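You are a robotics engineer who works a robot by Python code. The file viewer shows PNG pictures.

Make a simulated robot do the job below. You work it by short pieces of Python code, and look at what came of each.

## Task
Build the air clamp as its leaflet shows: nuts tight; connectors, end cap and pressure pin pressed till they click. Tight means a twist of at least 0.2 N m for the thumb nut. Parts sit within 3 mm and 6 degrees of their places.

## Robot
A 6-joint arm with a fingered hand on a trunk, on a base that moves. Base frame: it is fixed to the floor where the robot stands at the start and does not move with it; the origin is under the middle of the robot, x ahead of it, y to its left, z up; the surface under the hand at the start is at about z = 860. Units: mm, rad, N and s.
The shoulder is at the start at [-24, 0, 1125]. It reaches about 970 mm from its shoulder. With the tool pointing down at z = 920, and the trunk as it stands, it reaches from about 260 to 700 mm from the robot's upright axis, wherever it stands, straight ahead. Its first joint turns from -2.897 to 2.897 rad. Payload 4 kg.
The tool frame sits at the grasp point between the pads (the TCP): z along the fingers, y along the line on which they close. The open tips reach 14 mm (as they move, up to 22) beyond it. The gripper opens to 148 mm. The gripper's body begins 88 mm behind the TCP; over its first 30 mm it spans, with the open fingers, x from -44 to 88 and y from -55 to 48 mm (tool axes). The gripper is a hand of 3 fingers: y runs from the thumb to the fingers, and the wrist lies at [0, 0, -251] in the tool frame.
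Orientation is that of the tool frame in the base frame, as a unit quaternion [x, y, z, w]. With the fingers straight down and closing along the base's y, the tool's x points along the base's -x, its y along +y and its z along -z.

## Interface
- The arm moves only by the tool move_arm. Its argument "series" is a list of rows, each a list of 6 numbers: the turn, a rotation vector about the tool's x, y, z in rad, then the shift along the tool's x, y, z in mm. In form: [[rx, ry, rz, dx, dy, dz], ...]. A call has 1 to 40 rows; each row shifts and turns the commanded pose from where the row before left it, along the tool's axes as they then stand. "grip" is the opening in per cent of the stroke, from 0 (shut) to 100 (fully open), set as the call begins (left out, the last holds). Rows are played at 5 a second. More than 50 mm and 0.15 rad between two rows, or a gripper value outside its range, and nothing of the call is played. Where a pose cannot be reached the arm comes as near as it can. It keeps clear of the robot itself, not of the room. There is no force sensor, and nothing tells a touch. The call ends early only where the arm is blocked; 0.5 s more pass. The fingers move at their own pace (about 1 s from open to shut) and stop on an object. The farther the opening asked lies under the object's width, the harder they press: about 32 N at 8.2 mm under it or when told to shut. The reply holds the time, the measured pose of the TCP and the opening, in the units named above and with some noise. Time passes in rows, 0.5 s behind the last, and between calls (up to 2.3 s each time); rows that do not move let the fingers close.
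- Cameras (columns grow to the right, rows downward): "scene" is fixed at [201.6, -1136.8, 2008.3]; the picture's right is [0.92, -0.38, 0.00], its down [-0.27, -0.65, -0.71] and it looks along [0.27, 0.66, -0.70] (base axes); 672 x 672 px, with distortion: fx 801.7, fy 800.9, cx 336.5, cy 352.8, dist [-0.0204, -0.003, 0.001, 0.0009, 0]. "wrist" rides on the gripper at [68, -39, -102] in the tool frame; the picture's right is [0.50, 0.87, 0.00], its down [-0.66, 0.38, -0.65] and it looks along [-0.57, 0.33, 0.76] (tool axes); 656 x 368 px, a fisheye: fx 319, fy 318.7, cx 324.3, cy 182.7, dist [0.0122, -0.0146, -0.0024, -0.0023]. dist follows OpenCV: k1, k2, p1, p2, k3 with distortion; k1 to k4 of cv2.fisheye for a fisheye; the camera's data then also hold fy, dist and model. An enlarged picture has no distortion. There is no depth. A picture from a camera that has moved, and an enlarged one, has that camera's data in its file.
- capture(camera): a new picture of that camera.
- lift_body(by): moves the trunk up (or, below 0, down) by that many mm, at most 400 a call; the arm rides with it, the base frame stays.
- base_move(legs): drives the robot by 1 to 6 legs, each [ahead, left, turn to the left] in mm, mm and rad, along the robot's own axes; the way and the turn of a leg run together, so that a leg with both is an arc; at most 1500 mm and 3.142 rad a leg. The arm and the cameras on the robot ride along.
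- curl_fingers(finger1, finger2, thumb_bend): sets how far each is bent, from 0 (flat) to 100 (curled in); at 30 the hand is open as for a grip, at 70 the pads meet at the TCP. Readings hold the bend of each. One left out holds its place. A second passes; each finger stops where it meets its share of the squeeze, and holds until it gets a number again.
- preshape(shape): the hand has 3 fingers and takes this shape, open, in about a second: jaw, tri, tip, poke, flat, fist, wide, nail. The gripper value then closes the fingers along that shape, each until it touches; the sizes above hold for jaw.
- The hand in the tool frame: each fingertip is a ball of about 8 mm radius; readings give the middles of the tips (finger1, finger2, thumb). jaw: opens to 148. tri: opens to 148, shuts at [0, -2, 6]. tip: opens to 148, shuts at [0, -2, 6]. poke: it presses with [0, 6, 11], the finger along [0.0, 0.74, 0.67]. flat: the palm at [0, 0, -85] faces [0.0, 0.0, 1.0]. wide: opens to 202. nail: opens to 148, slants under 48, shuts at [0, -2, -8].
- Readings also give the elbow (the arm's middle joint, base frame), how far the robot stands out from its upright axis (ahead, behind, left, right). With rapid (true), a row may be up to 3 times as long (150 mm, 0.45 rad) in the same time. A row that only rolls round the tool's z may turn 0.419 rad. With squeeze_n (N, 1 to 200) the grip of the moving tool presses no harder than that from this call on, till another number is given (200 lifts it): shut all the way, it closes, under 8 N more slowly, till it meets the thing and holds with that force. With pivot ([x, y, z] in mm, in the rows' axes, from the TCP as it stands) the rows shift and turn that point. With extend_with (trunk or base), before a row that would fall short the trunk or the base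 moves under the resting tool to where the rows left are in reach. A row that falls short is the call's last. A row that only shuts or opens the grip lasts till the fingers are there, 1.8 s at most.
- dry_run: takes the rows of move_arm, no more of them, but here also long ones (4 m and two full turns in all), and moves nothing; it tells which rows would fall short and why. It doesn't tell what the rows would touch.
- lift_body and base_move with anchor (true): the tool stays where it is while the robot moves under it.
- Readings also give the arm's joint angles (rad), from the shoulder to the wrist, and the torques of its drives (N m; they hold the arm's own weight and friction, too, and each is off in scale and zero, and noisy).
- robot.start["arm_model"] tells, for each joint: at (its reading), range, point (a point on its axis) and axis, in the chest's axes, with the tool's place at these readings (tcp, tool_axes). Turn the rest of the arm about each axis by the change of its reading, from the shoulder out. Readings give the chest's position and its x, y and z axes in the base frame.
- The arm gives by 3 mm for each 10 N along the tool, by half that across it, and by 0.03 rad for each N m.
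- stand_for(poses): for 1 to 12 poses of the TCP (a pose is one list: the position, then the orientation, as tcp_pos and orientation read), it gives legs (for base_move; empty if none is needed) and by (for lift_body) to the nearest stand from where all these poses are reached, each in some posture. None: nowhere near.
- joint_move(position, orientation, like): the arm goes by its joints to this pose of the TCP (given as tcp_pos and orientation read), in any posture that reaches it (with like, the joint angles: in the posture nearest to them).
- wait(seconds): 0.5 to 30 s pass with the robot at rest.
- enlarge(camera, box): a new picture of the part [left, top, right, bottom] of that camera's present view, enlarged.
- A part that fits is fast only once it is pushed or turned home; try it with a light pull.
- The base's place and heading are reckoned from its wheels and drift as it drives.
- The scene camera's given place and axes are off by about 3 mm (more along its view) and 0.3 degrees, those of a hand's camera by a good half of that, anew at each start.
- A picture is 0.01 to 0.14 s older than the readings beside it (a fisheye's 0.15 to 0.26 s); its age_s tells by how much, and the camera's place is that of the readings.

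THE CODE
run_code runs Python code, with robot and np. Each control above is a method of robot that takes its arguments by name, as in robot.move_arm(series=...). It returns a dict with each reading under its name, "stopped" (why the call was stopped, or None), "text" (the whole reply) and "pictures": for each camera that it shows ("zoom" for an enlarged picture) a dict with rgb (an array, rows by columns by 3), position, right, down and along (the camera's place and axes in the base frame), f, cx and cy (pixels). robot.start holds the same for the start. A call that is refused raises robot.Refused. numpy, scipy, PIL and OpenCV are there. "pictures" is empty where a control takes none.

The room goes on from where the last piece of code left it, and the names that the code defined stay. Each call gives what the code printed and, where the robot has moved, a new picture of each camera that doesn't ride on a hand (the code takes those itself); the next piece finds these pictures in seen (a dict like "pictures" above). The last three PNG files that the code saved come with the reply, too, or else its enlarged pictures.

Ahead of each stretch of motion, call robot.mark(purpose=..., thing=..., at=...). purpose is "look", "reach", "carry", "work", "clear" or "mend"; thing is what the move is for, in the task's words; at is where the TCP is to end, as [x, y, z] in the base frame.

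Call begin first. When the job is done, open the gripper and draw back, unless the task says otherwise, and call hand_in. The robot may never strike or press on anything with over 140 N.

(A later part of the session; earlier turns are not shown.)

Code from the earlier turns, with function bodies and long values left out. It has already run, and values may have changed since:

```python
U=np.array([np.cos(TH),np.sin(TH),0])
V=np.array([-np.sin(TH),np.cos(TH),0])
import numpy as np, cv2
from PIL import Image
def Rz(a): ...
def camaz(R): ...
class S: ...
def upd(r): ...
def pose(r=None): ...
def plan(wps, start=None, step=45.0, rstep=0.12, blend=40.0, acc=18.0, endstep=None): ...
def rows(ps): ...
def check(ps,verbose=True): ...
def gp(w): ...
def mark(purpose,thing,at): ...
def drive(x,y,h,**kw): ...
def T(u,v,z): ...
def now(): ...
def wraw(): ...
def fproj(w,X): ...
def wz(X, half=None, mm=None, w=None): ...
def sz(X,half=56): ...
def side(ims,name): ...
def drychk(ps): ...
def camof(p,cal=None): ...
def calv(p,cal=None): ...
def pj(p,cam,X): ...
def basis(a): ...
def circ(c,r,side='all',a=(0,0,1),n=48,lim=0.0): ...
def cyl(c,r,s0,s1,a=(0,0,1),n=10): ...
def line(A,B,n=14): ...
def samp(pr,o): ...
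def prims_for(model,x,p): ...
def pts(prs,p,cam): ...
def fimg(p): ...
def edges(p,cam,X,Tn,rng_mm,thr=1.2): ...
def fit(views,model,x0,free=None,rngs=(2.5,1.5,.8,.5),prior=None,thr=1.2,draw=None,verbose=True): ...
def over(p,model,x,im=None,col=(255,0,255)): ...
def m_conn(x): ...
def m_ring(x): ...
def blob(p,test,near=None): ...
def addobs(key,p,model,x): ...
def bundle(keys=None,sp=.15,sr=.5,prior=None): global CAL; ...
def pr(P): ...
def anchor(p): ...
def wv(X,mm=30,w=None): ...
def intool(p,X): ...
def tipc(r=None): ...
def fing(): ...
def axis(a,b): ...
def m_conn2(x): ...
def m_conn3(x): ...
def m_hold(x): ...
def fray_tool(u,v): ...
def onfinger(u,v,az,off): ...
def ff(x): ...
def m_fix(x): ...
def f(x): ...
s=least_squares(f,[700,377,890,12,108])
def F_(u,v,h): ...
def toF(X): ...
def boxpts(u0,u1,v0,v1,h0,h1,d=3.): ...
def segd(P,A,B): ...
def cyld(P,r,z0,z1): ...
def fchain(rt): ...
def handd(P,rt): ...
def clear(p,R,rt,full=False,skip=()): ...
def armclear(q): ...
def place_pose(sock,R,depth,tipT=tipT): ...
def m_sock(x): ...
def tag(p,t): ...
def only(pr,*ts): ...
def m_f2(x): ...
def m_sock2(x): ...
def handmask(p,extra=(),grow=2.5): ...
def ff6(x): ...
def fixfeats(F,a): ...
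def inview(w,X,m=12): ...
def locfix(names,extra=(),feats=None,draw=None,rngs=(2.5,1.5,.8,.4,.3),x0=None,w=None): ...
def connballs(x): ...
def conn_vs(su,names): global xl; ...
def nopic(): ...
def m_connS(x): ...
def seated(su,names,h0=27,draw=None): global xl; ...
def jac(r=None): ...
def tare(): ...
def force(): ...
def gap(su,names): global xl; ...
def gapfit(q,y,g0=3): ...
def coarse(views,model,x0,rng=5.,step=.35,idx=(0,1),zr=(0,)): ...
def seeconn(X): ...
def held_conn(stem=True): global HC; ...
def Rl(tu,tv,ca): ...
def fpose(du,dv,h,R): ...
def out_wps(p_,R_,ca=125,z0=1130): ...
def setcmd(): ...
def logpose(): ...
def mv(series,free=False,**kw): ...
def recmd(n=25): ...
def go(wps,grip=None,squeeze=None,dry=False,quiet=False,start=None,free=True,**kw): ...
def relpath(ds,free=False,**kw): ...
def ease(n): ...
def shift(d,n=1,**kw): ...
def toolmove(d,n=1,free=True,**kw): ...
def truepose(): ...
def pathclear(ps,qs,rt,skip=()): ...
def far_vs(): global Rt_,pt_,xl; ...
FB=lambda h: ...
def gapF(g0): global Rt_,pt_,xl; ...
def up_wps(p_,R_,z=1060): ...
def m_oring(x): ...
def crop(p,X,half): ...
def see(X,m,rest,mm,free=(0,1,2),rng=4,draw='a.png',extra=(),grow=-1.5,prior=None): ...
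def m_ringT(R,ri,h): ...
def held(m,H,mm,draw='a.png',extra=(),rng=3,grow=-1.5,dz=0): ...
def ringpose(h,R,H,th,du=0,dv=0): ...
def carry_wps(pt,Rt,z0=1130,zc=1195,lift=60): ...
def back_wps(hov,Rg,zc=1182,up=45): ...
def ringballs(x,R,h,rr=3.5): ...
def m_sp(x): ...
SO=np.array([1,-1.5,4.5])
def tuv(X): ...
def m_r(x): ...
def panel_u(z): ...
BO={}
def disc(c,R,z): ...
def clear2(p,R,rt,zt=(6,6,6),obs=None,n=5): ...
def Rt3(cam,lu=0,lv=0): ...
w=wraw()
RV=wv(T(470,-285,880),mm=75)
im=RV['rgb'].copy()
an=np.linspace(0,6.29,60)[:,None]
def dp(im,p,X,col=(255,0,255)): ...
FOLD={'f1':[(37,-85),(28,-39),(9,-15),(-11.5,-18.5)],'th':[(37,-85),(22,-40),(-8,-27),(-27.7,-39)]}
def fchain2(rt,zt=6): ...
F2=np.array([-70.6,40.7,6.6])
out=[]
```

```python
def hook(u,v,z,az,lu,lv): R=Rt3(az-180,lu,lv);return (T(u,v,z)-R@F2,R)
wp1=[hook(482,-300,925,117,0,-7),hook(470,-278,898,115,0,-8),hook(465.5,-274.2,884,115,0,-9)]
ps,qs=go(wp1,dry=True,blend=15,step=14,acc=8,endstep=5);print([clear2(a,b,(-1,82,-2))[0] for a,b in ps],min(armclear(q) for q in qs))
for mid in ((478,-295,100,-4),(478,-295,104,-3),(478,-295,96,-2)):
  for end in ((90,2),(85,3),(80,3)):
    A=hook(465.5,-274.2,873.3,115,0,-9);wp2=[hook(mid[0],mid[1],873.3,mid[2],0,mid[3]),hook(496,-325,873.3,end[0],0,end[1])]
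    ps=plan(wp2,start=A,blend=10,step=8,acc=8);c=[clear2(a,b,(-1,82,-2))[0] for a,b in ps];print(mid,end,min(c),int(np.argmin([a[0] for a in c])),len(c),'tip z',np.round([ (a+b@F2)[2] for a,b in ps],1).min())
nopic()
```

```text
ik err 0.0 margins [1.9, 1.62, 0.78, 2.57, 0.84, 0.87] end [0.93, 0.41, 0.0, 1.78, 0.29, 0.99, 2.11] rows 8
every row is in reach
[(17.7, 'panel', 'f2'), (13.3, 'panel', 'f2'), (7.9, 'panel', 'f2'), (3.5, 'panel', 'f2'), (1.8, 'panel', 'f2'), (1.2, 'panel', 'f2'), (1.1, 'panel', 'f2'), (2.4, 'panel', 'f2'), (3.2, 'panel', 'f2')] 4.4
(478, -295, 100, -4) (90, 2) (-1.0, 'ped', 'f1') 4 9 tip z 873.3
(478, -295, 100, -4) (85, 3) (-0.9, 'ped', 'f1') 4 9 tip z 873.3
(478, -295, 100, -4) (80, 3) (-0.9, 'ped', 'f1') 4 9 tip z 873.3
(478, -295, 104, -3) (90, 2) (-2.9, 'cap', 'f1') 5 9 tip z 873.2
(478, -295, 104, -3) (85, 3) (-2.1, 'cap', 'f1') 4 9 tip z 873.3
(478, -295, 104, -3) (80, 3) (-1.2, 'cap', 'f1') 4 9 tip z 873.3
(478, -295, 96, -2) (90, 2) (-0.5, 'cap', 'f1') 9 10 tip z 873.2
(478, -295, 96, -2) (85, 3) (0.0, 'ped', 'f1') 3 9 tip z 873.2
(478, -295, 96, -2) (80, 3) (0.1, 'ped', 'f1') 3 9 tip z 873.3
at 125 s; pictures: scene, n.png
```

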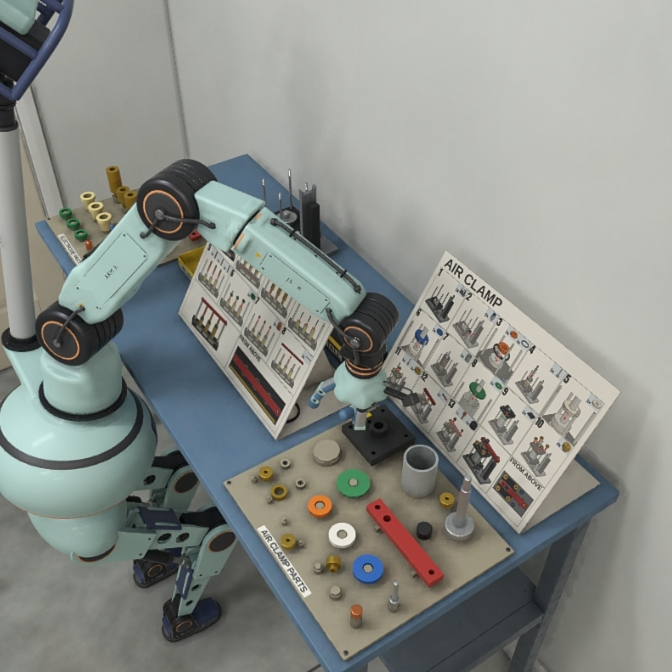

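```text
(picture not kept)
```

```python
from scipy.optimize import minimize
BOs={k:v[::2] if k in('board','gusset') else v for k,v in BO.items()}
def hc(u,v,z,x): return clear2(*hook(u,v,z,*x),(-1,82,-2),obs=BOs,n=3)
def best(u,v,z,x0,free=None):
    f=lambda x:np.log(sum(np.exp(-a[0]/1.5) for a in hc(u,v,z,x)))*1.5+0.004*np.sum(((np.array(x)-x0)*[.5,1,1])**2)
    s=minimize(f,x0,method='Nelder-Mead',options=dict(maxfev=70,initial_simplex=np.array(x0)+np.array([[0,0,0],[-6,0,0],[0,3,0],[0,0,3]])));return s.x
x0=np.array([115,0,-9.]);DR=[]
for u_,v_ in ((466,-274),(471,-283),(476,-293),(481,-303),(486,-313),(492,-325)):
    x0=best(u_,v_,873.3,x0);DR.append((u_,v_,873.3,*x0));print(u_,v_,x0.round(1),hc(u_,v_,873.3,x0))
x0=np.array(DR[0][3:]);IN=[]
for u_,v_,z_ in ((468,-276,880),(477,-284,884),(488,-294,896),(492,-305,915)):
    x0=best(u_,v_,z_,x0);IN.append((u_,v_,z_,*x0));print(u_,v_,z_,x0.round(1),hc(u_,v_,z_,x0))
nopic()
```

```text
466 -274 [114.1   0.6  -8.9] [(6.5, 'board', 'f1'), (6.9, 'panel', 'palm'), (8.9, 'cap', 'th')]
471 -283 [111.8  -3.   -5.3] [(7.4, 'cap', 'f1'), (7.4, 'cap', 'th'), (7.7, 'panel', 'f2')]
476 -293 [87.9  6.1  1.5] [(7.7, 'ped', 'f1'), (8.4, 'panel', 'palm'), (9.9, 'panel', 'wrist')]
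481 -303 [68.6 11.7  1.1] [(13.1, 'ped', 'f1'), (14.3, 'panel', 'palm'), (15.8, 'panel', 'f2')]
486 -313 [59.9 13.   1.7] [(16.5, 'ped', 'f1'), (18.1, 'panel', 'palm'), (19.1, 'panel', 'wrist')]
492 -325 [54.2 12.6  3.4] [(16.0, 'board', 'f2'), (19.7, 'ped', 'f1'), (21.7, 'panel', 'wrist')]
468 -276 880 [113.5   2.4  -9.2] [(9.4, 'cap', 'th'), (10.2, 'panel', 'f2'), (10.3, 'cap', 'f1')]
477 -284 884 [81.3 17.5 -4.9] [(12.3, 'panel', 'palm'), (13.5, 'ped', 'f1'), (14.0, 'panel', 'wrist')]
488 -294 896 [ 61.1  39.4 -11.9] [(29.2, 'panel', 'th'), (29.2, 'ped', 'f1'), (30.1, 'panel', 'palm')]
492 -305 915 [ 62.1  40.2 -13.1] [(35.4, 'panel', 'f2'), (41.3, 'cap', 'f1'), (41.5, 'panel', 'palm')]
at 125 s; pictures: n.png
```

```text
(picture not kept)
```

```python
wp1=[hook(492,-308,925,113,2,-6),hook(484,-292,892,112,2,-7),hook(474,-281,882,113,2,-8.5),hook(466.5,-274.7,880.5,114,1.2,-9)]
ps,qs=go(wp1,dry=True,blend=10,step=14,acc=8,endstep=4);print([clear2(a,b,(-1,82,-2))[0] for a,b in ps],[armclear(q) for q in qs])
wp2=[hook(470,-282,873.3,108,-1,-5),hook(475,-293,873.3,90,5,1),hook(483,-309,873.3,80,7,3),hook(491,-325,873.3,78,7,4)]
ps2=plan(wp2,start=hook(466,-274,873.3,114,1,-9),blend=8,step=7,acc=7,rstep=.1);print([clear2(a,b,(-1,82,-2))[0] for a,b in ps2]);qs2,e,m_=check(ps2);print([armclear(q) for q in qs2])
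if min(clear2(a,b,(-1,82,-2))[0][0] for a,b in ps)>4:
    mark('mend','O-ring',wp1[-1][0]);r=go(wp1,blend=10,step=14,acc=8,endstep=4);r=now();tare()
    side([sz(T(480,-300,900),42),wraw()],'a.png')
```

```text
ik err 0.0 margins [1.9, 1.62, 0.79, 2.59, 0.84, 0.77] end [0.92, 0.42, 0.0, 1.77, 0.27, 0.99, 2.15] rows 9
every row is in reach
[(17.7, 'panel', 'f2'), (15.3, 'panel', 'f2'), (15.1, 'panel', 'f2'), (15.0, 'panel', 'f2'), (15.9, 'panel', 'f2'), (5.7, 'cap', 'f1'), (-2.8, 'cap', 'f1'), (1.7, 'cap', 'f1'), (8.6, 'cap', 'f1'), (6.9, 'panel', 'f2')] [42.1, 37.3, 31.5, 30.0, 28.0, 24.5, 20.2, 14.9, 9.5, 6.6]
[(6.1, 'board', 'f1'), (6.7, 'cap', 'th'), (5.5, 'ped', 'f1'), (3.4, 'ped', 'f1'), (2.6, 'ped', 'f1'), (4.2, 'ped', 'f1'), (6.5, 'ped', 'f1'), (8.5, 'ped', 'f1'), (10.3, 'ped', 'f1'), (11.5, 'ped', 'f1'), (12.4, 'ped', 'f1'), (13.1, 'ped', 'f1')]
ik err 0.0 margins [1.93, 1.63, 0.73, 2.58, 1.04, 0.06] end [0.92, 0.4, 0.0, 1.76, 0.01, 0.88, 2.94] rows 11
[6.8, 6.7, 6.5, 6.8, 6.9, 7.4, 8.8, 12.2, 14.9, 18.1, 22.0, 25.8]
at 125 s; pictures: scene
```

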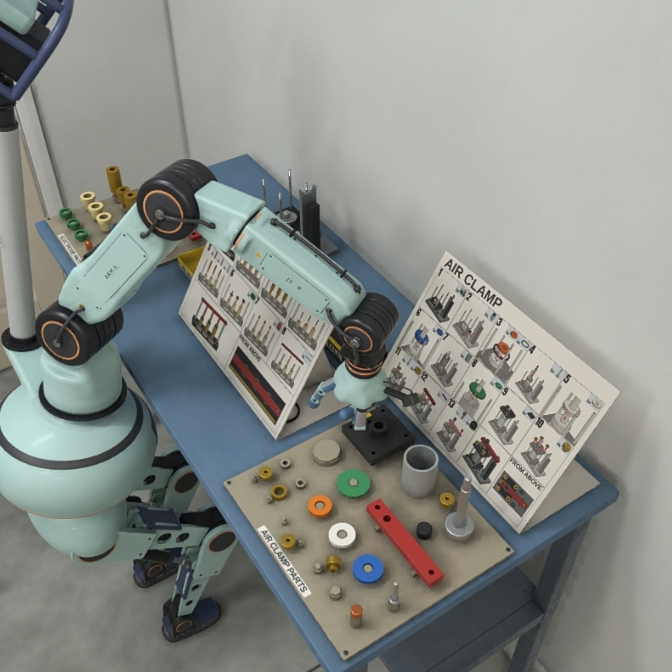

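```python
res=[]
for a1,l1,z1 in ((100,-2,897),(105,-3,900),(95,0,895),(110,-3,902)):
  for a2,l2,z2 in ((106,-6,885),(110,-6,887),(102,-5,884)):
    wp1=[hook(490,-308,925,112,2,-5),hook(481,-291,z1,a1,2,l1),hook(472,-280,z2,a2,1.5,l2),hook(466.5,-274.7,880,113,1.2,-8.5)]
    ps=plan(wp1,start=S.cmd,blend=10,step=7,acc=7);c=min(clear2(a,b,(-1,82,-2),obs=BOs)[0] for a,b in ps[4:]);res.append((c,wp1))
res.sort(key=lambda a:-a[0][0]);print([a[0] for a in res[:3]]);wp1=res[0][1]
if res[0][0][0]>4.5:
    mark('mend','O-ring',wp1[-1][0]);r=go(wp1,blend=10,step=12,acc=8,endstep=4);r=now();tare()
    side([sz(T(480,-300,900),42),wraw()],'a.png')
```

```text
[(6.4, 'panel', 'f2'), (6.4, 'panel', 'f2'), (6.1, 'panel', 'f2')]
at [ 556.  -251.2  874. ] err [ 0.8 -1.1 -0.8] rot err [4.0, -1.0, 0.0] cmd err [ 0.2 -0.1 -0.2] w 27.3 t 127.6
at 128 s; pictures: scene, a.png
```

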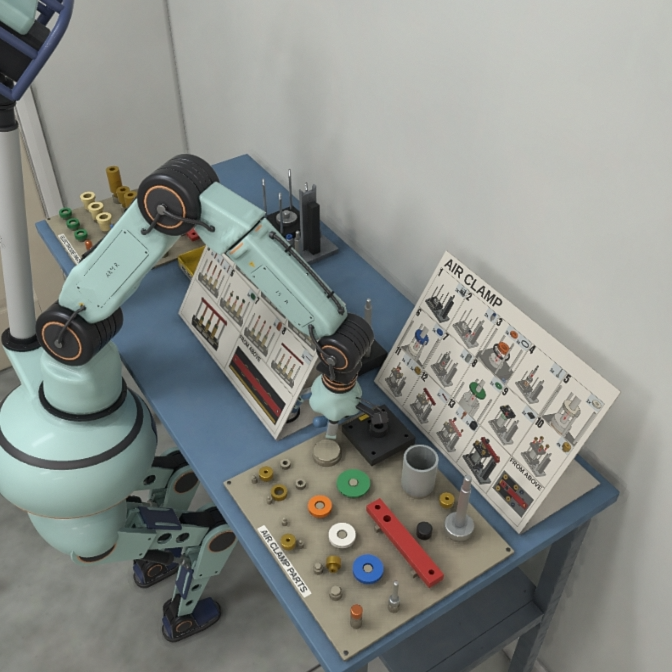

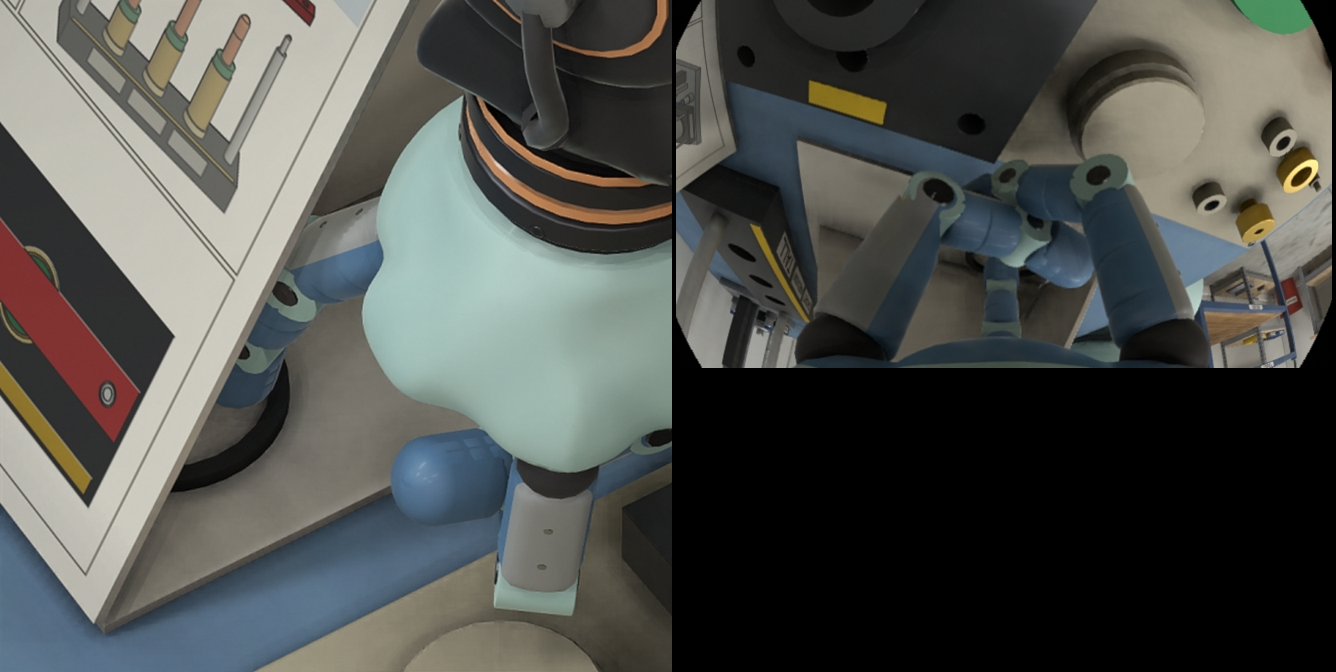

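```python
r=go([hook(466,-274,872.5,114,1,-9)],step=4,acc=4,free=False);r=now();force();fing()
side([sz(T(475,-285,880),28)],'a.png')
```

```text
at [ 557.7 -249.5  866.1] err [ 1.9 -0.8 -0.7] rot err [-1.0, 1.0, -4.0] cmd err [0. 0. 0.] w 27.2 t 129.0
force on hand [ 0.3 -0.2 -0.4] moment [-0.01  0.07  0.  ]
tips [[-12.6, -8.2, -24.5], [-70.6, 40.7, 6.6], [-0.7, 29.0, -42.2]] centre [-38.1  20.4 -20. ] r 38.3 w 27.9 [88.0, 30.0, 100.0]
at 129 s; pictures: scene, a.png
```

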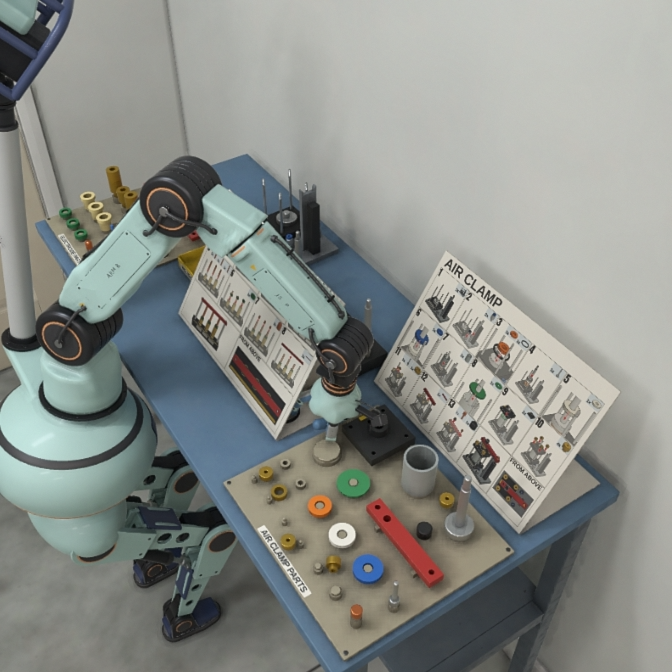

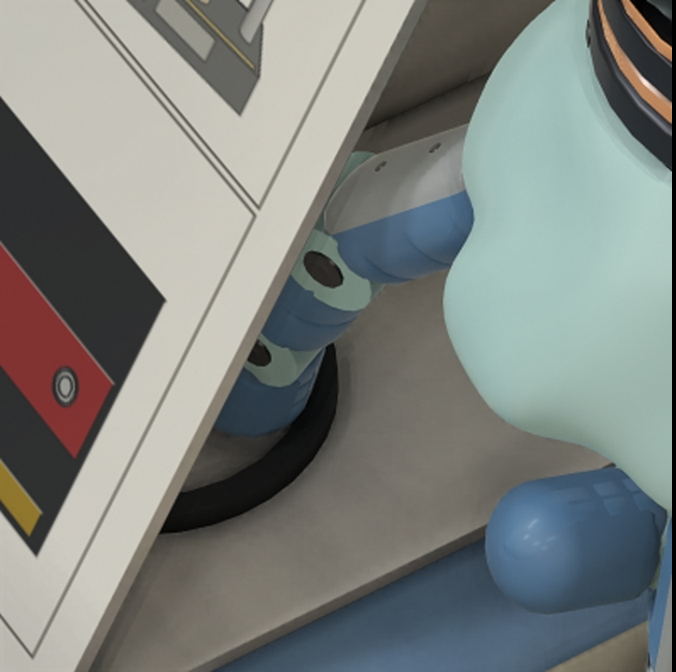

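```python
wp2=[hook(467,-276,871.3,112,0.5,-7),hook(471,-283,871.3,106,0,-3),hook(477,-296,871.3,90,5,2.5)]
ps=plan(wp2,start=S.cmd,blend=6,step=7,acc=7,rstep=.1);print([clear2(a,b,(-1,82,-2))[0] for a,b in ps])
r=go(wp2,blend=6,step=7,acc=7,rstep=.1,free=False);r=now();force()
side([sz(T(480,-295,880),28)],'a.png')
```

```text
[(5.3, 'board', 'f1'), (5.6, 'panel', 'palm'), (5.4, 'ped', 'f1'), (3.3, 'ped', 'f1'), (2.5, 'ped', 'f1'), (4.4, 'ped', 'f1'), (6.8, 'ped', 'f1')]
at [ 540.  -281.5  881.8] err [-0.1 -0.6  0.4] rot err [0.0, -2.0, -2.0] cmd err [ 0. -0.  0.] w 27.8 t 131.1
force on hand [-0.3  0.8  2.1] moment [ 0.   -0.1  -0.04]
at 132 s; pictures: scene, a.png
```

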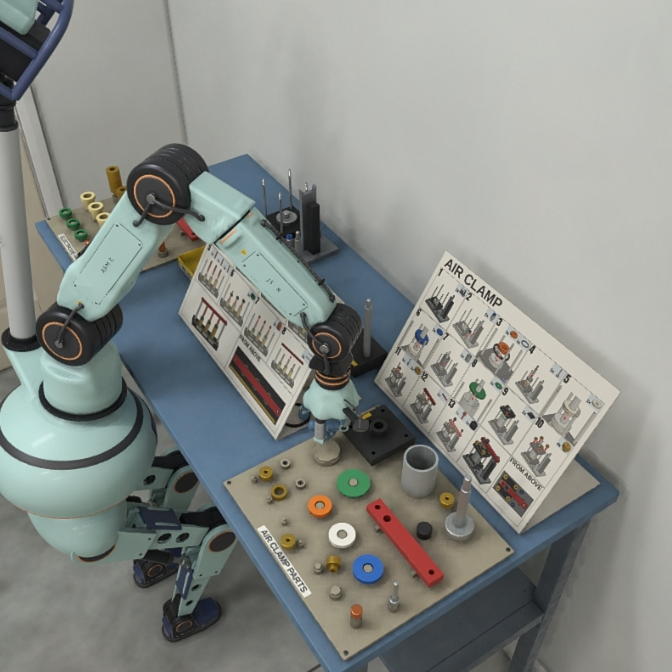

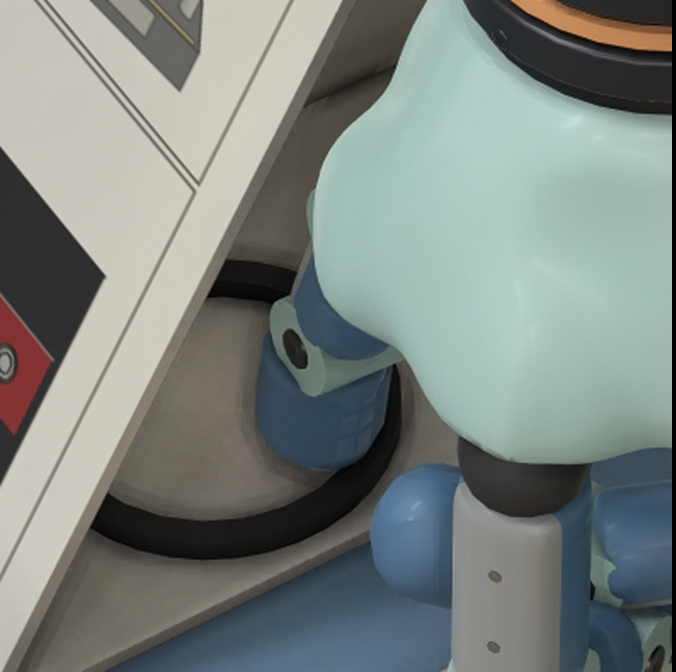

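```python
def ring_scene(g,draw=None):
    q=sz(g,30)
    def m(x): return [circ(x[:3],29.6,'far',n=90),circ(x[:3]-[0,0,4],29.6,'near',n=90),circ(x[:3],25,'near',n=90),circ(x[:3]-[0,0,4],25,'far',n=70,lim=.3)]
    x=coarse([q],m,np.r_[(g-SO)[:2],862.5],rng=9,step=.4);x=fit([q],m,x,free=[0,1],rngs=(.8,.5),verbose=False);print('ring',tuv(x+SO))
    side([over(q,m,x)],draw) if draw else nopic();return x+SO
xr=ring_scene(T(468,-282,867))
wp2=[hook(485,-311,871.3,83,7,3),hook(493,-325.5,871.3,82,7,4)]
ps=plan(wp2,start=S.cmd,blend=6,step=9,acc=7,rstep=.1);print([clear2(a,b,(-1,82,-2))[0] for a,b in ps])
r=go(wp2,blend=6,step=9,acc=7,endstep=3,rstep=.1,free=False);r=now();force()
xr=ring_scene(T(484,-311,867),'a.png')
```

```text
ring [ 466.1 -281.8  867. ]
[(6.8, 'ped', 'f1'), (7.7, 'ped', 'f1'), (8.9, 'ped', 'f1'), (9.8, 'ped', 'f1'), (8.4, 'cap', 'f1')]
at [ 550.9 -308.8  885.5] err [ 0.4 -1.   0.7] rot err [3.0, 3.0, 2.0] cmd err [ 0. -0.  0.] w 27.8 t 133.0
force on hand [ 0.2  0.  -0.3] moment [ 0.27 -0.04  0.03]
ring [ 482.8 -306.5  867. ]
at 133 s; pictures: scene, n.png, a.png
```

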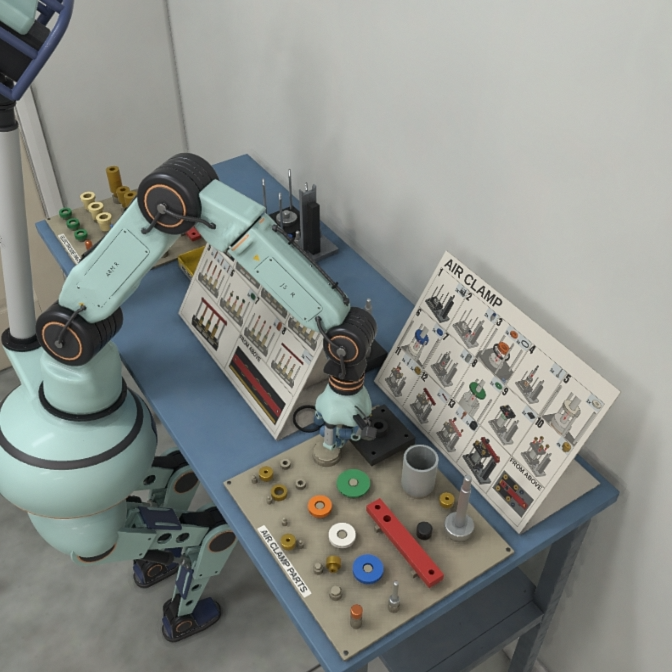

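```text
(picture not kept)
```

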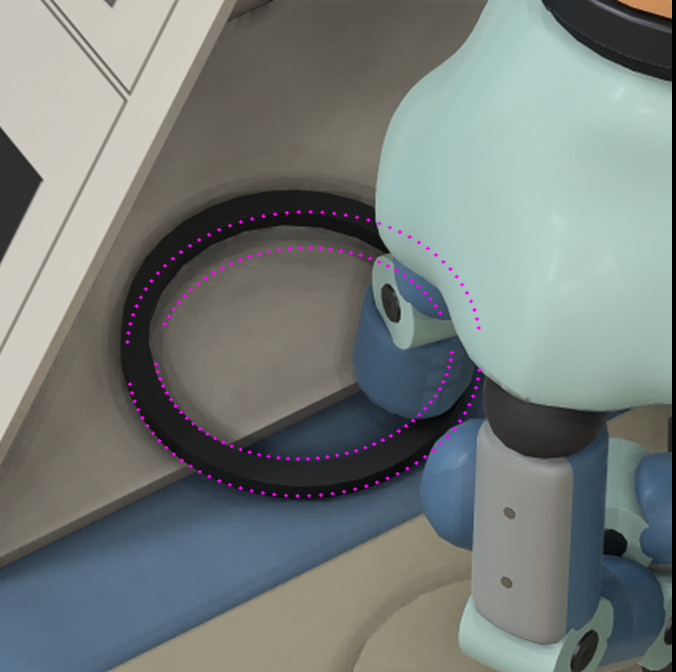

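```python
wp2=[hook(498,-331.5,871.8,81,7,7),hook(497,-329.5,880,81,7,6),hook(497,-335,905,84,5,2)]
ps=plan(wp2,start=S.cmd,blend=2,step=8,acc=4,rstep=.1);print([clear2(a,b,(-1,82,-2))[0] for a,b in ps])
r=go(wp2[:1],step=5,acc=4,free=False);r=go(wp2[1:],blend=4,step=12,acc=6);r=now()
xr=ring_scene(T(488,-311,867),'a.png')
```

```text
[(8.4, 'cap', 'f1'), (7.7, 'cap', 'f1'), (9.6, 'cap', 'f1'), (15.2, 'cap', 'f1'), (20.8, 'cap', 'f1'), (26.8, 'cap', 'f1'), (29.9, 'cap', 'f1')]
at [ 555.3 -312.5  888.9] err [ 0.1 -0.5 -0.7] rot err [2.0, 3.0, 5.0] cmd err [0. 0. 0.] w 27.9 t 134.3
at [ 558.3 -318.   916.2] err [-0.3 -1.3  1.1] rot err [-1.0, 2.0, -3.0] cmd err [-0.1 -0.1  0.2] w 28.2 t 135.6
ring [ 485.3 -306.   867. ]
at 136 s; pictures: scene, a.png
```

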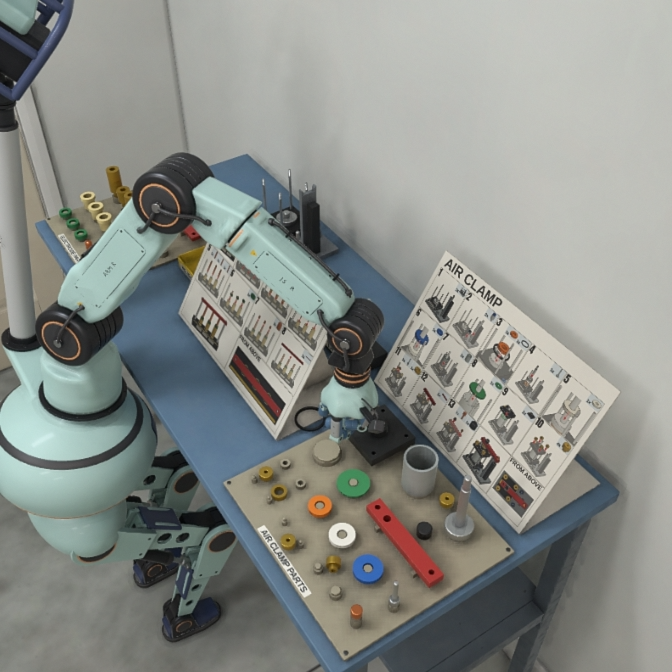

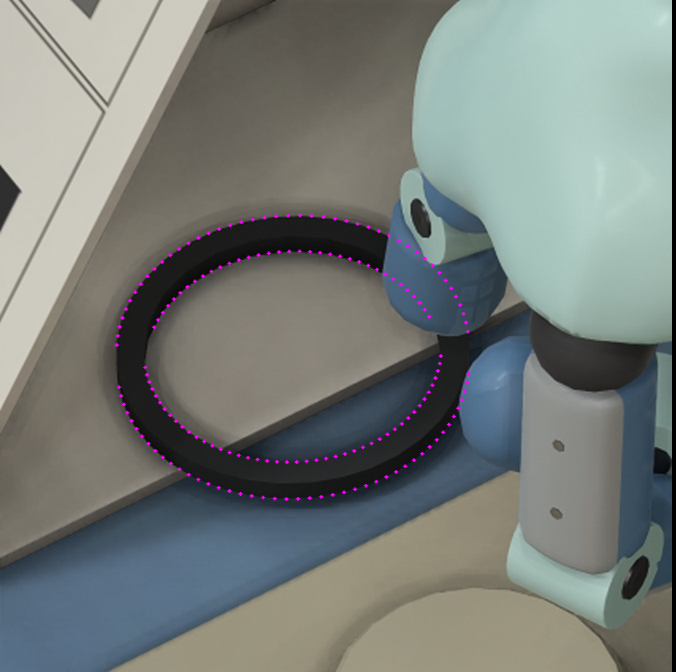

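```python
RC=T(486.5,-306.5,867)
def pinch(al,th,c=None,z=868.6,back=0):
    c=RC if c is None else c;la=al-90;R=Rt3(la+60,th*np.cos(np.radians(la)),th*np.sin(np.radians(la)))
    X=c+27.35*(np.cos(np.radians(al))*U+np.sin(np.radians(al))*V);X[2]=z
    return X-R@np.array([-4.2,-2.4,6])-R[:,2]*back,R
FOLD['f1']=[(37,-85),(22,-40),(-8,-27),(-27.7,-39)]
BO2={k:v for k,v in BO.items()}
for al in (-40,-45,-50):
    for th in (28,32,36,40):
        a,b=pinch(al,th);print(al,th,clear2(a,b,(-1,20,20),obs=BO2,n=3),clear2(*pinch(al,th,back=30),(-1,20,20),n=1))
nopic()
```

```text
-40 28 [(-3.0, 'panel', 'f2'), (1.7, 'panel', 'palm'), (7.9, 'board', 'th')] [(-9.6, 'panel', 'f2')]
-40 32 [(-1.7, 'panel', 'f2'), (6.9, 'panel', 'palm'), (7.8, 'board', 'th')] [(-8.5, 'panel', 'f2')]
-40 36 [(-0.5, 'panel', 'f2'), (4.9, 'ped', 'f1'), (7.6, 'board', 'th')] [(-6.4, 'panel', 'f2')]
-40 40 [(0.7, 'panel', 'f2'), (1.0, 'ped', 'f1'), (7.5, 'board', 'th')] [(-2.4, 'panel', 'f2')]
-45 28 [(-5.1, 'panel', 'f2'), (0.3, 'panel', 'palm'), (5.1, 'board', 'th')] [(-10.0, 'panel', 'f2')]
-45 32 [(-4.0, 'panel', 'f2'), (5.0, 'panel', 'palm'), (5.1, 'board', 'th')] [(-9.0, 'panel', 'f2')]
-45 36 [(-2.9, 'panel', 'f2'), (5.0, 'board', 'th'), (5.1, 'ped', 'f1')] [(-8.9, 'panel', 'f2')]
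-45 40 [(-1.8, 'panel', 'f2'), (1.5, 'ped', 'f1'), (4.9, 'board', 'th')] [(-5.3, 'panel', 'f2')]
-50 28 [(-7.2, 'panel', 'f2'), (-1.2, 'panel', 'palm'), (2.5, 'board', 'th')] [(-9.4, 'panel', 'f2')]
-50 32 [(-6.3, 'panel', 'f2'), (2.5, 'board', 'th'), (3.4, 'panel', 'palm')] [(-9.5, 'panel', 'f2')]
-50 36 [(-5.3, 'panel', 'f2'), (2.6, 'board', 'th'), (6.1, 'ped', 'f1')] [(-9.9, 'panel', 'f2')]
-50 40 [(-4.5, 'panel', 'f2'), (2.6, 'board', 'th'), (2.9, 'ped', 'f1')] [(-8.1, 'panel', 'f2')]
at 136 s; pictures: n.png
```

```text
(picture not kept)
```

```python
import os,glob,inspect
print(os.getcwd()); 
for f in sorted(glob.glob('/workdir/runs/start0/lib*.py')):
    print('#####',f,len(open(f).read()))
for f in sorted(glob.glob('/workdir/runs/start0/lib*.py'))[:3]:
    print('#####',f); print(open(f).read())
```

```text
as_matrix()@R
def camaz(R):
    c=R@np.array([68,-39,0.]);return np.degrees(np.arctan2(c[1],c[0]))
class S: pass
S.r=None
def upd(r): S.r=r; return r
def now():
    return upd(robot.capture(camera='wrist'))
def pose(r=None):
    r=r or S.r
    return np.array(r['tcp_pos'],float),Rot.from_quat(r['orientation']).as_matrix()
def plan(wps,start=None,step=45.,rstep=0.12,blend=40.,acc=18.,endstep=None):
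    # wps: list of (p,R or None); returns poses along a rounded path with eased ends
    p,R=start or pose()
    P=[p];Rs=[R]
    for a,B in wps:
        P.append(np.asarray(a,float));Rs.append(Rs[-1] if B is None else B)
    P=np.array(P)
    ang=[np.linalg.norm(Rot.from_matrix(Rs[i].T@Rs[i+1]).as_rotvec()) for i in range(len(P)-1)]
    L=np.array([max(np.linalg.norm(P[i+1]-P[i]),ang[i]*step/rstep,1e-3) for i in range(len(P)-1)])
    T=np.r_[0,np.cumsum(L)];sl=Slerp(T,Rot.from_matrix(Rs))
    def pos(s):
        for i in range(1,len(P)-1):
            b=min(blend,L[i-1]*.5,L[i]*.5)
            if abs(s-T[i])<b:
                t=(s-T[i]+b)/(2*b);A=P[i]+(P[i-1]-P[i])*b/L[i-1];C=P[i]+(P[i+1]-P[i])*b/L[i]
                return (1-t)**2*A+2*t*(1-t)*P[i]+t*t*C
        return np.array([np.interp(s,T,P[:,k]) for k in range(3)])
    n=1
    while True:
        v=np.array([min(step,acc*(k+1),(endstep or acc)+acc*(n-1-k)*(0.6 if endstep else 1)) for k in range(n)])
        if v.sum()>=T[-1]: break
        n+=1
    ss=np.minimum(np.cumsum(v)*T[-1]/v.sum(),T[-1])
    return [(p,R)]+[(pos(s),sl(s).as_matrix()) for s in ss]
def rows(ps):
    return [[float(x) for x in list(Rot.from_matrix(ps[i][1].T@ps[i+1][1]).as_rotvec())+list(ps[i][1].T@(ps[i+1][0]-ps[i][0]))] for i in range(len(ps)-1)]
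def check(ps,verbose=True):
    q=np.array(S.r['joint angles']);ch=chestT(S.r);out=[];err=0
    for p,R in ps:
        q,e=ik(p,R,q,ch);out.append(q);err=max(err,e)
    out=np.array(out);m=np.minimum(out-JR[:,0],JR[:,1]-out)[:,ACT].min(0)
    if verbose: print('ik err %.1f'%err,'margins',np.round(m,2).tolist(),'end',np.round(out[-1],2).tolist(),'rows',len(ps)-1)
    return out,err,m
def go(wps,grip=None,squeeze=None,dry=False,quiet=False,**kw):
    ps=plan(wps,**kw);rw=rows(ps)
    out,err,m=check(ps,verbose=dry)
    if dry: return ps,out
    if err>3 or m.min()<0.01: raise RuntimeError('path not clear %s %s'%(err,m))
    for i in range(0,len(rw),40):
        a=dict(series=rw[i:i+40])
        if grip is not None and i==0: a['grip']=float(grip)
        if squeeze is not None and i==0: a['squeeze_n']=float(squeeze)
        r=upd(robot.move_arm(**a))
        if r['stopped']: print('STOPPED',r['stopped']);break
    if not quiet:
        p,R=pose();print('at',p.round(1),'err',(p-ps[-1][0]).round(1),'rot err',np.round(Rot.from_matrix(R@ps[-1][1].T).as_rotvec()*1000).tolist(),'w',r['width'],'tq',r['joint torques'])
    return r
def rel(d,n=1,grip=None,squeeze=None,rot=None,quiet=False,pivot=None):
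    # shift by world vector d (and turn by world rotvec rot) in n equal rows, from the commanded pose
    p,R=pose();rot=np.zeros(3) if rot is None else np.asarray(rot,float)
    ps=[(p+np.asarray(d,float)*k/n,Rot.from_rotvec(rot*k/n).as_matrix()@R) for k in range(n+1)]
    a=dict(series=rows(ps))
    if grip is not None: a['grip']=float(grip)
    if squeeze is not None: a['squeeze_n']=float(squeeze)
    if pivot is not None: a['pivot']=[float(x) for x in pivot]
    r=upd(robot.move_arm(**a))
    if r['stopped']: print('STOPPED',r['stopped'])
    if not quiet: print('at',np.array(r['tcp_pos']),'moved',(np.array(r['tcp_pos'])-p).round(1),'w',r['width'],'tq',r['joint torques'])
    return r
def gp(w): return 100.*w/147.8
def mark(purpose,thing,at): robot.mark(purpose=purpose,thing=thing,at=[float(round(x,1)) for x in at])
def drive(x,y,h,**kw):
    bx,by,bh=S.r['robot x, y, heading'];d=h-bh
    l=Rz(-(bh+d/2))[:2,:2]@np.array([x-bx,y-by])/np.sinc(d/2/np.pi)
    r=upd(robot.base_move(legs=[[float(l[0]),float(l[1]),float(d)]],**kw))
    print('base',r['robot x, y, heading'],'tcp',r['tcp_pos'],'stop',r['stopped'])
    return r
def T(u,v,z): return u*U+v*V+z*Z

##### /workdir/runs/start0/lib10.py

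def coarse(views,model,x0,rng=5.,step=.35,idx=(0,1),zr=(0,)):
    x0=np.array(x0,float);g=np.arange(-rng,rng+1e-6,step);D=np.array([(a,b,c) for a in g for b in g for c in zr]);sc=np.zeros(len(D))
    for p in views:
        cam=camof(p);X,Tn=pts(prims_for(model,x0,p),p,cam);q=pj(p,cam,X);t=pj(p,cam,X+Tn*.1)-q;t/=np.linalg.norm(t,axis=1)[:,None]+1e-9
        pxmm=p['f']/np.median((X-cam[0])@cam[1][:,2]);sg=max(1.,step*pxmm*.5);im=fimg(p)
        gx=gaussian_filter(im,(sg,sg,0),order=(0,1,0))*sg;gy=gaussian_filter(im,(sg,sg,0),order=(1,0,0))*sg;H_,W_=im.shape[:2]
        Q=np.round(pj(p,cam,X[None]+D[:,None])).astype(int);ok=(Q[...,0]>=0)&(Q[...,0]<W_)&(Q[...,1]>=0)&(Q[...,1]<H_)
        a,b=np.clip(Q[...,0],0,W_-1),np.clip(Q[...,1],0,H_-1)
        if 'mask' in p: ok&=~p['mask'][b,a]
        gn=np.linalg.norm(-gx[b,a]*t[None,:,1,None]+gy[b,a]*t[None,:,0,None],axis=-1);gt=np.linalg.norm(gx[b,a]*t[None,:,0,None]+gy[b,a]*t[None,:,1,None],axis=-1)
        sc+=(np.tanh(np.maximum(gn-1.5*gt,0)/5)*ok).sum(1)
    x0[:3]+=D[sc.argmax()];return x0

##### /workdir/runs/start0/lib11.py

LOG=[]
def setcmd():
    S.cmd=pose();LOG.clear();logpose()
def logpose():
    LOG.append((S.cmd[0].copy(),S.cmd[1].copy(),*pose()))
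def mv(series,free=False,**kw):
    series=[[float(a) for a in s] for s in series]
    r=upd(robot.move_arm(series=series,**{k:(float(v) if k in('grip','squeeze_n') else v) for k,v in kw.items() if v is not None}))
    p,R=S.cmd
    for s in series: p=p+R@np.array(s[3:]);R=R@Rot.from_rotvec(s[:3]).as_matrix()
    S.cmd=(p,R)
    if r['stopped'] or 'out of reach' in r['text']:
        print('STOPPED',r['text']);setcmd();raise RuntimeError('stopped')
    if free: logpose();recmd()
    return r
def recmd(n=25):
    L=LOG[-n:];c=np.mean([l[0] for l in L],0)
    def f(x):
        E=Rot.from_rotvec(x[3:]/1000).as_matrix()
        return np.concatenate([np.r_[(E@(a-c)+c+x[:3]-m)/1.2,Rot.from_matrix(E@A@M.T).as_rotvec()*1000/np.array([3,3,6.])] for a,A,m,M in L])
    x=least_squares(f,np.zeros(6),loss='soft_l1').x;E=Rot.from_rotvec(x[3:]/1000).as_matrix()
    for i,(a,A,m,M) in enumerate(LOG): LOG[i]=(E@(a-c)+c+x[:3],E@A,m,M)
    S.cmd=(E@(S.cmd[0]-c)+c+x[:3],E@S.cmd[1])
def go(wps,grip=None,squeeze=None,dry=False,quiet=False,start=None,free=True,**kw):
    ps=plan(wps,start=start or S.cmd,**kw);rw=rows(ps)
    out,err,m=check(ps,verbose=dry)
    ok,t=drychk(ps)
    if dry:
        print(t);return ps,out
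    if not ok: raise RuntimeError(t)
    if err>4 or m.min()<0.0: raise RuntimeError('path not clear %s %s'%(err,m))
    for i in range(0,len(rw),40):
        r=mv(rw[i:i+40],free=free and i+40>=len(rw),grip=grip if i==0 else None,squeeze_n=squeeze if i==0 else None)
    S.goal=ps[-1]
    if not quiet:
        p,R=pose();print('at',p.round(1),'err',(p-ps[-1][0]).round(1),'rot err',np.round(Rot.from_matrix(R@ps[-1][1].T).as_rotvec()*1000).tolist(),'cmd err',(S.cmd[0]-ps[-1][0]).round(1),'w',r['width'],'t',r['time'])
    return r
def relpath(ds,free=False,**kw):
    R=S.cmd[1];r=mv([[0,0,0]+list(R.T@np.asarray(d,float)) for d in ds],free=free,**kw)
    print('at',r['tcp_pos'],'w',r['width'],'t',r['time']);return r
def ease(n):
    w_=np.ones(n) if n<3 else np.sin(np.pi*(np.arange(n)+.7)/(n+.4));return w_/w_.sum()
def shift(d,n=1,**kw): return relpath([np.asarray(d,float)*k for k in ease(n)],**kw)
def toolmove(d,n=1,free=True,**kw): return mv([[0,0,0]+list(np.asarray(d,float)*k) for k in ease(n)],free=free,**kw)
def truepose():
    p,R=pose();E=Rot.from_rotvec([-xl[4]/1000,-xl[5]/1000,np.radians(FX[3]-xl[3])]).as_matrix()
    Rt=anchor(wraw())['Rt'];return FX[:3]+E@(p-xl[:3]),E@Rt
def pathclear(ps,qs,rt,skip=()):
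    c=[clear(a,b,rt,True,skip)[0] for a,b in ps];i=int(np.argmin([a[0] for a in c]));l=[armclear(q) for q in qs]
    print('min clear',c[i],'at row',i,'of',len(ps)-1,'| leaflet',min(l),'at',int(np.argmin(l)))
at 136 s; pictures: none, as the robot has not moved
```

```python
r=now();print(r['text']);
Image.fromarray(r['pictures']['wrist']['rgb']).resize((1312,736)).save('a.png')
s=robot.capture(camera='scene')['pictures']['scene']
Image.fromarray(s['rgb']).resize((1008,1008)).save('b.png')
print(RC,tuv(RC))
z1=sz(RC,40);z2=sz(RC+[20,-90,0],90)
side([z1,z2],'c.png');nopic()
```

```text
time: 136.6
tcp_pos: [558.4, -318.3, 915.9]
orientation: [-0.536, 0.843, 0.0, -0.049]
width: 28.0
shape: fingers
bend: [89.0, 30.0, 100.0]
fingertips: [[-12.5, -7.6, -25.8], [-71.1, 40.7, 6.0], [0.3, 29.9, -42.5]]
joint angles: [0.946, 0.41, 0.0, 1.655, 0.07, 0.991, 2.786]
joint torques: [2.12, -19.2, 1.24, -6.13, -0.17, -0.14, -0.1]
elbow: [373.1, -73.4, 1330.1]
trunk travel left (down, up): [-176.0, 141.0]
robot x, y, heading: [221.0, 50.4, 0.179]
stands out: [348.0, 313.0, 358.0, 524.0]
chest position: [153.4, 34.5, 1031.6]
chest axes: [[0.9662, 0.1774, -0.1871], [-0.1806, 0.9836, 0.0], [0.184, 0.0338, 0.9823]]
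Traceback (most recent call last):
  File "code123", line 2, in <module>
    Image.fromarray(r['pictures']['wrist']['rgb']).resize((1312,736)).save('a.png')
                    ~~~~~~~~~~~~~^^^^^^^^^
KeyError: 'wrist'
at 137 s; pictures: scene
```

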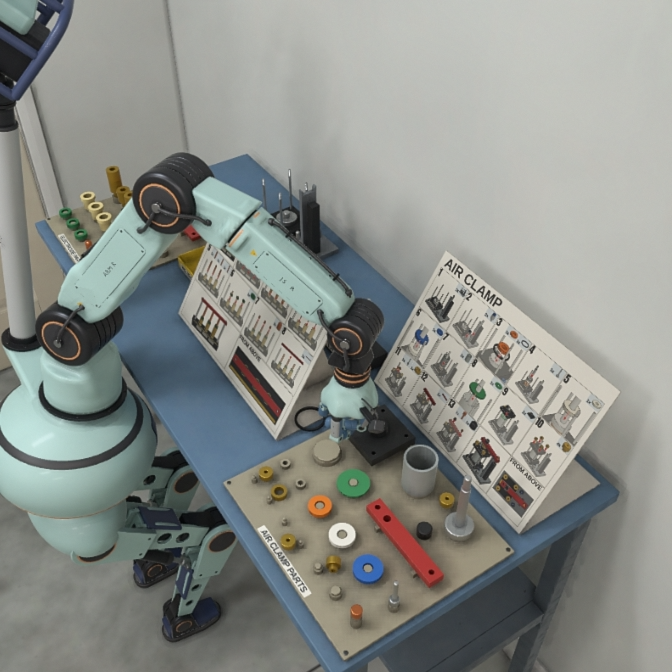

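```python
w=wraw()
Image.fromarray(w['rgb']).resize((1312,736)).save('a.png')
print(RC,tuv(RC))
z1=sz(RC,40);z2=sz(RC+[20,-90,0],90)
side([z1,z2],'c.png');nopic()
```

```text
[ 535.32 -209.91  867.  ] [ 486.5 -306.5  867. ]
at 137 s; pictures: a.png, c.png, n.png
```

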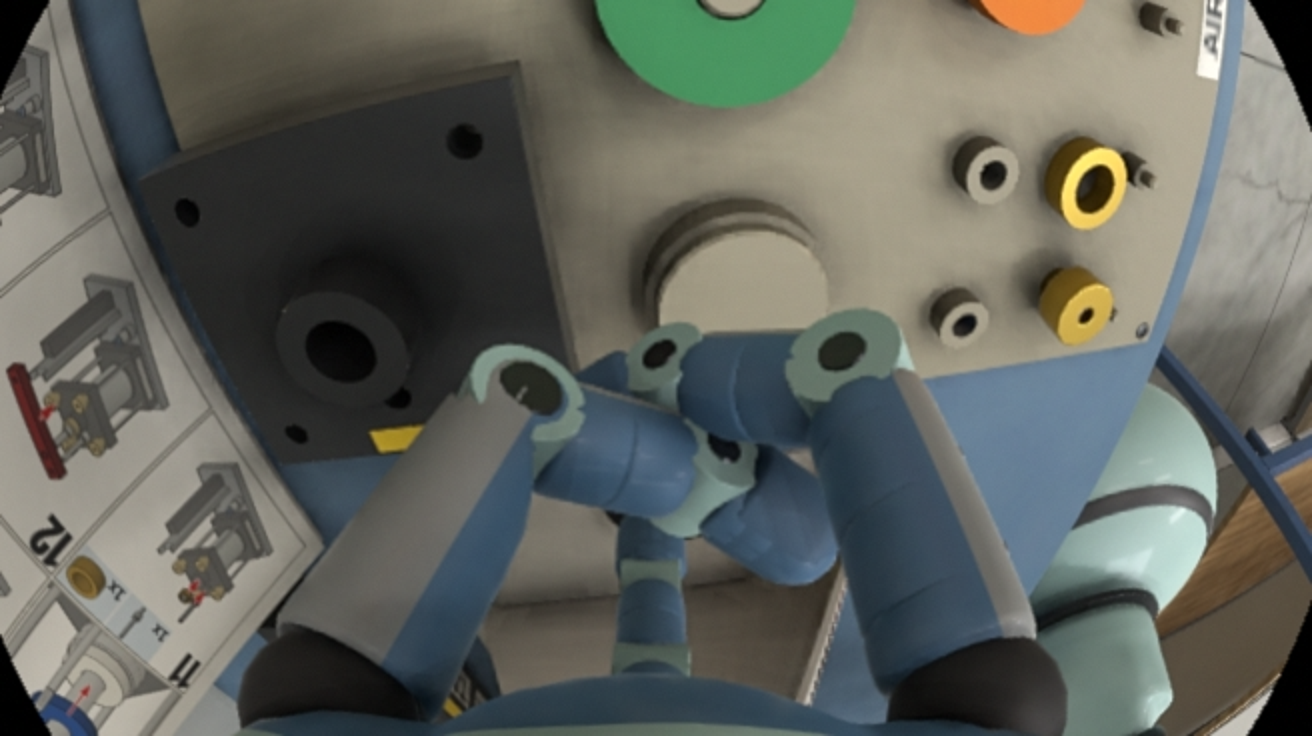

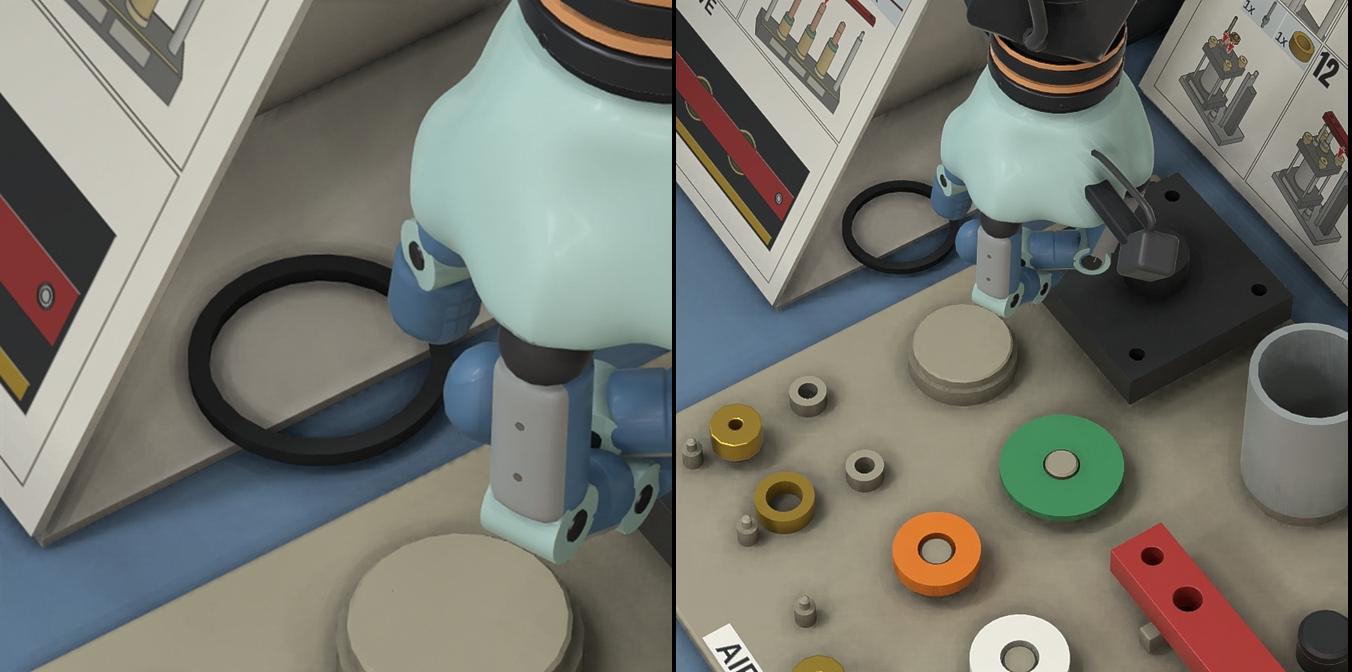

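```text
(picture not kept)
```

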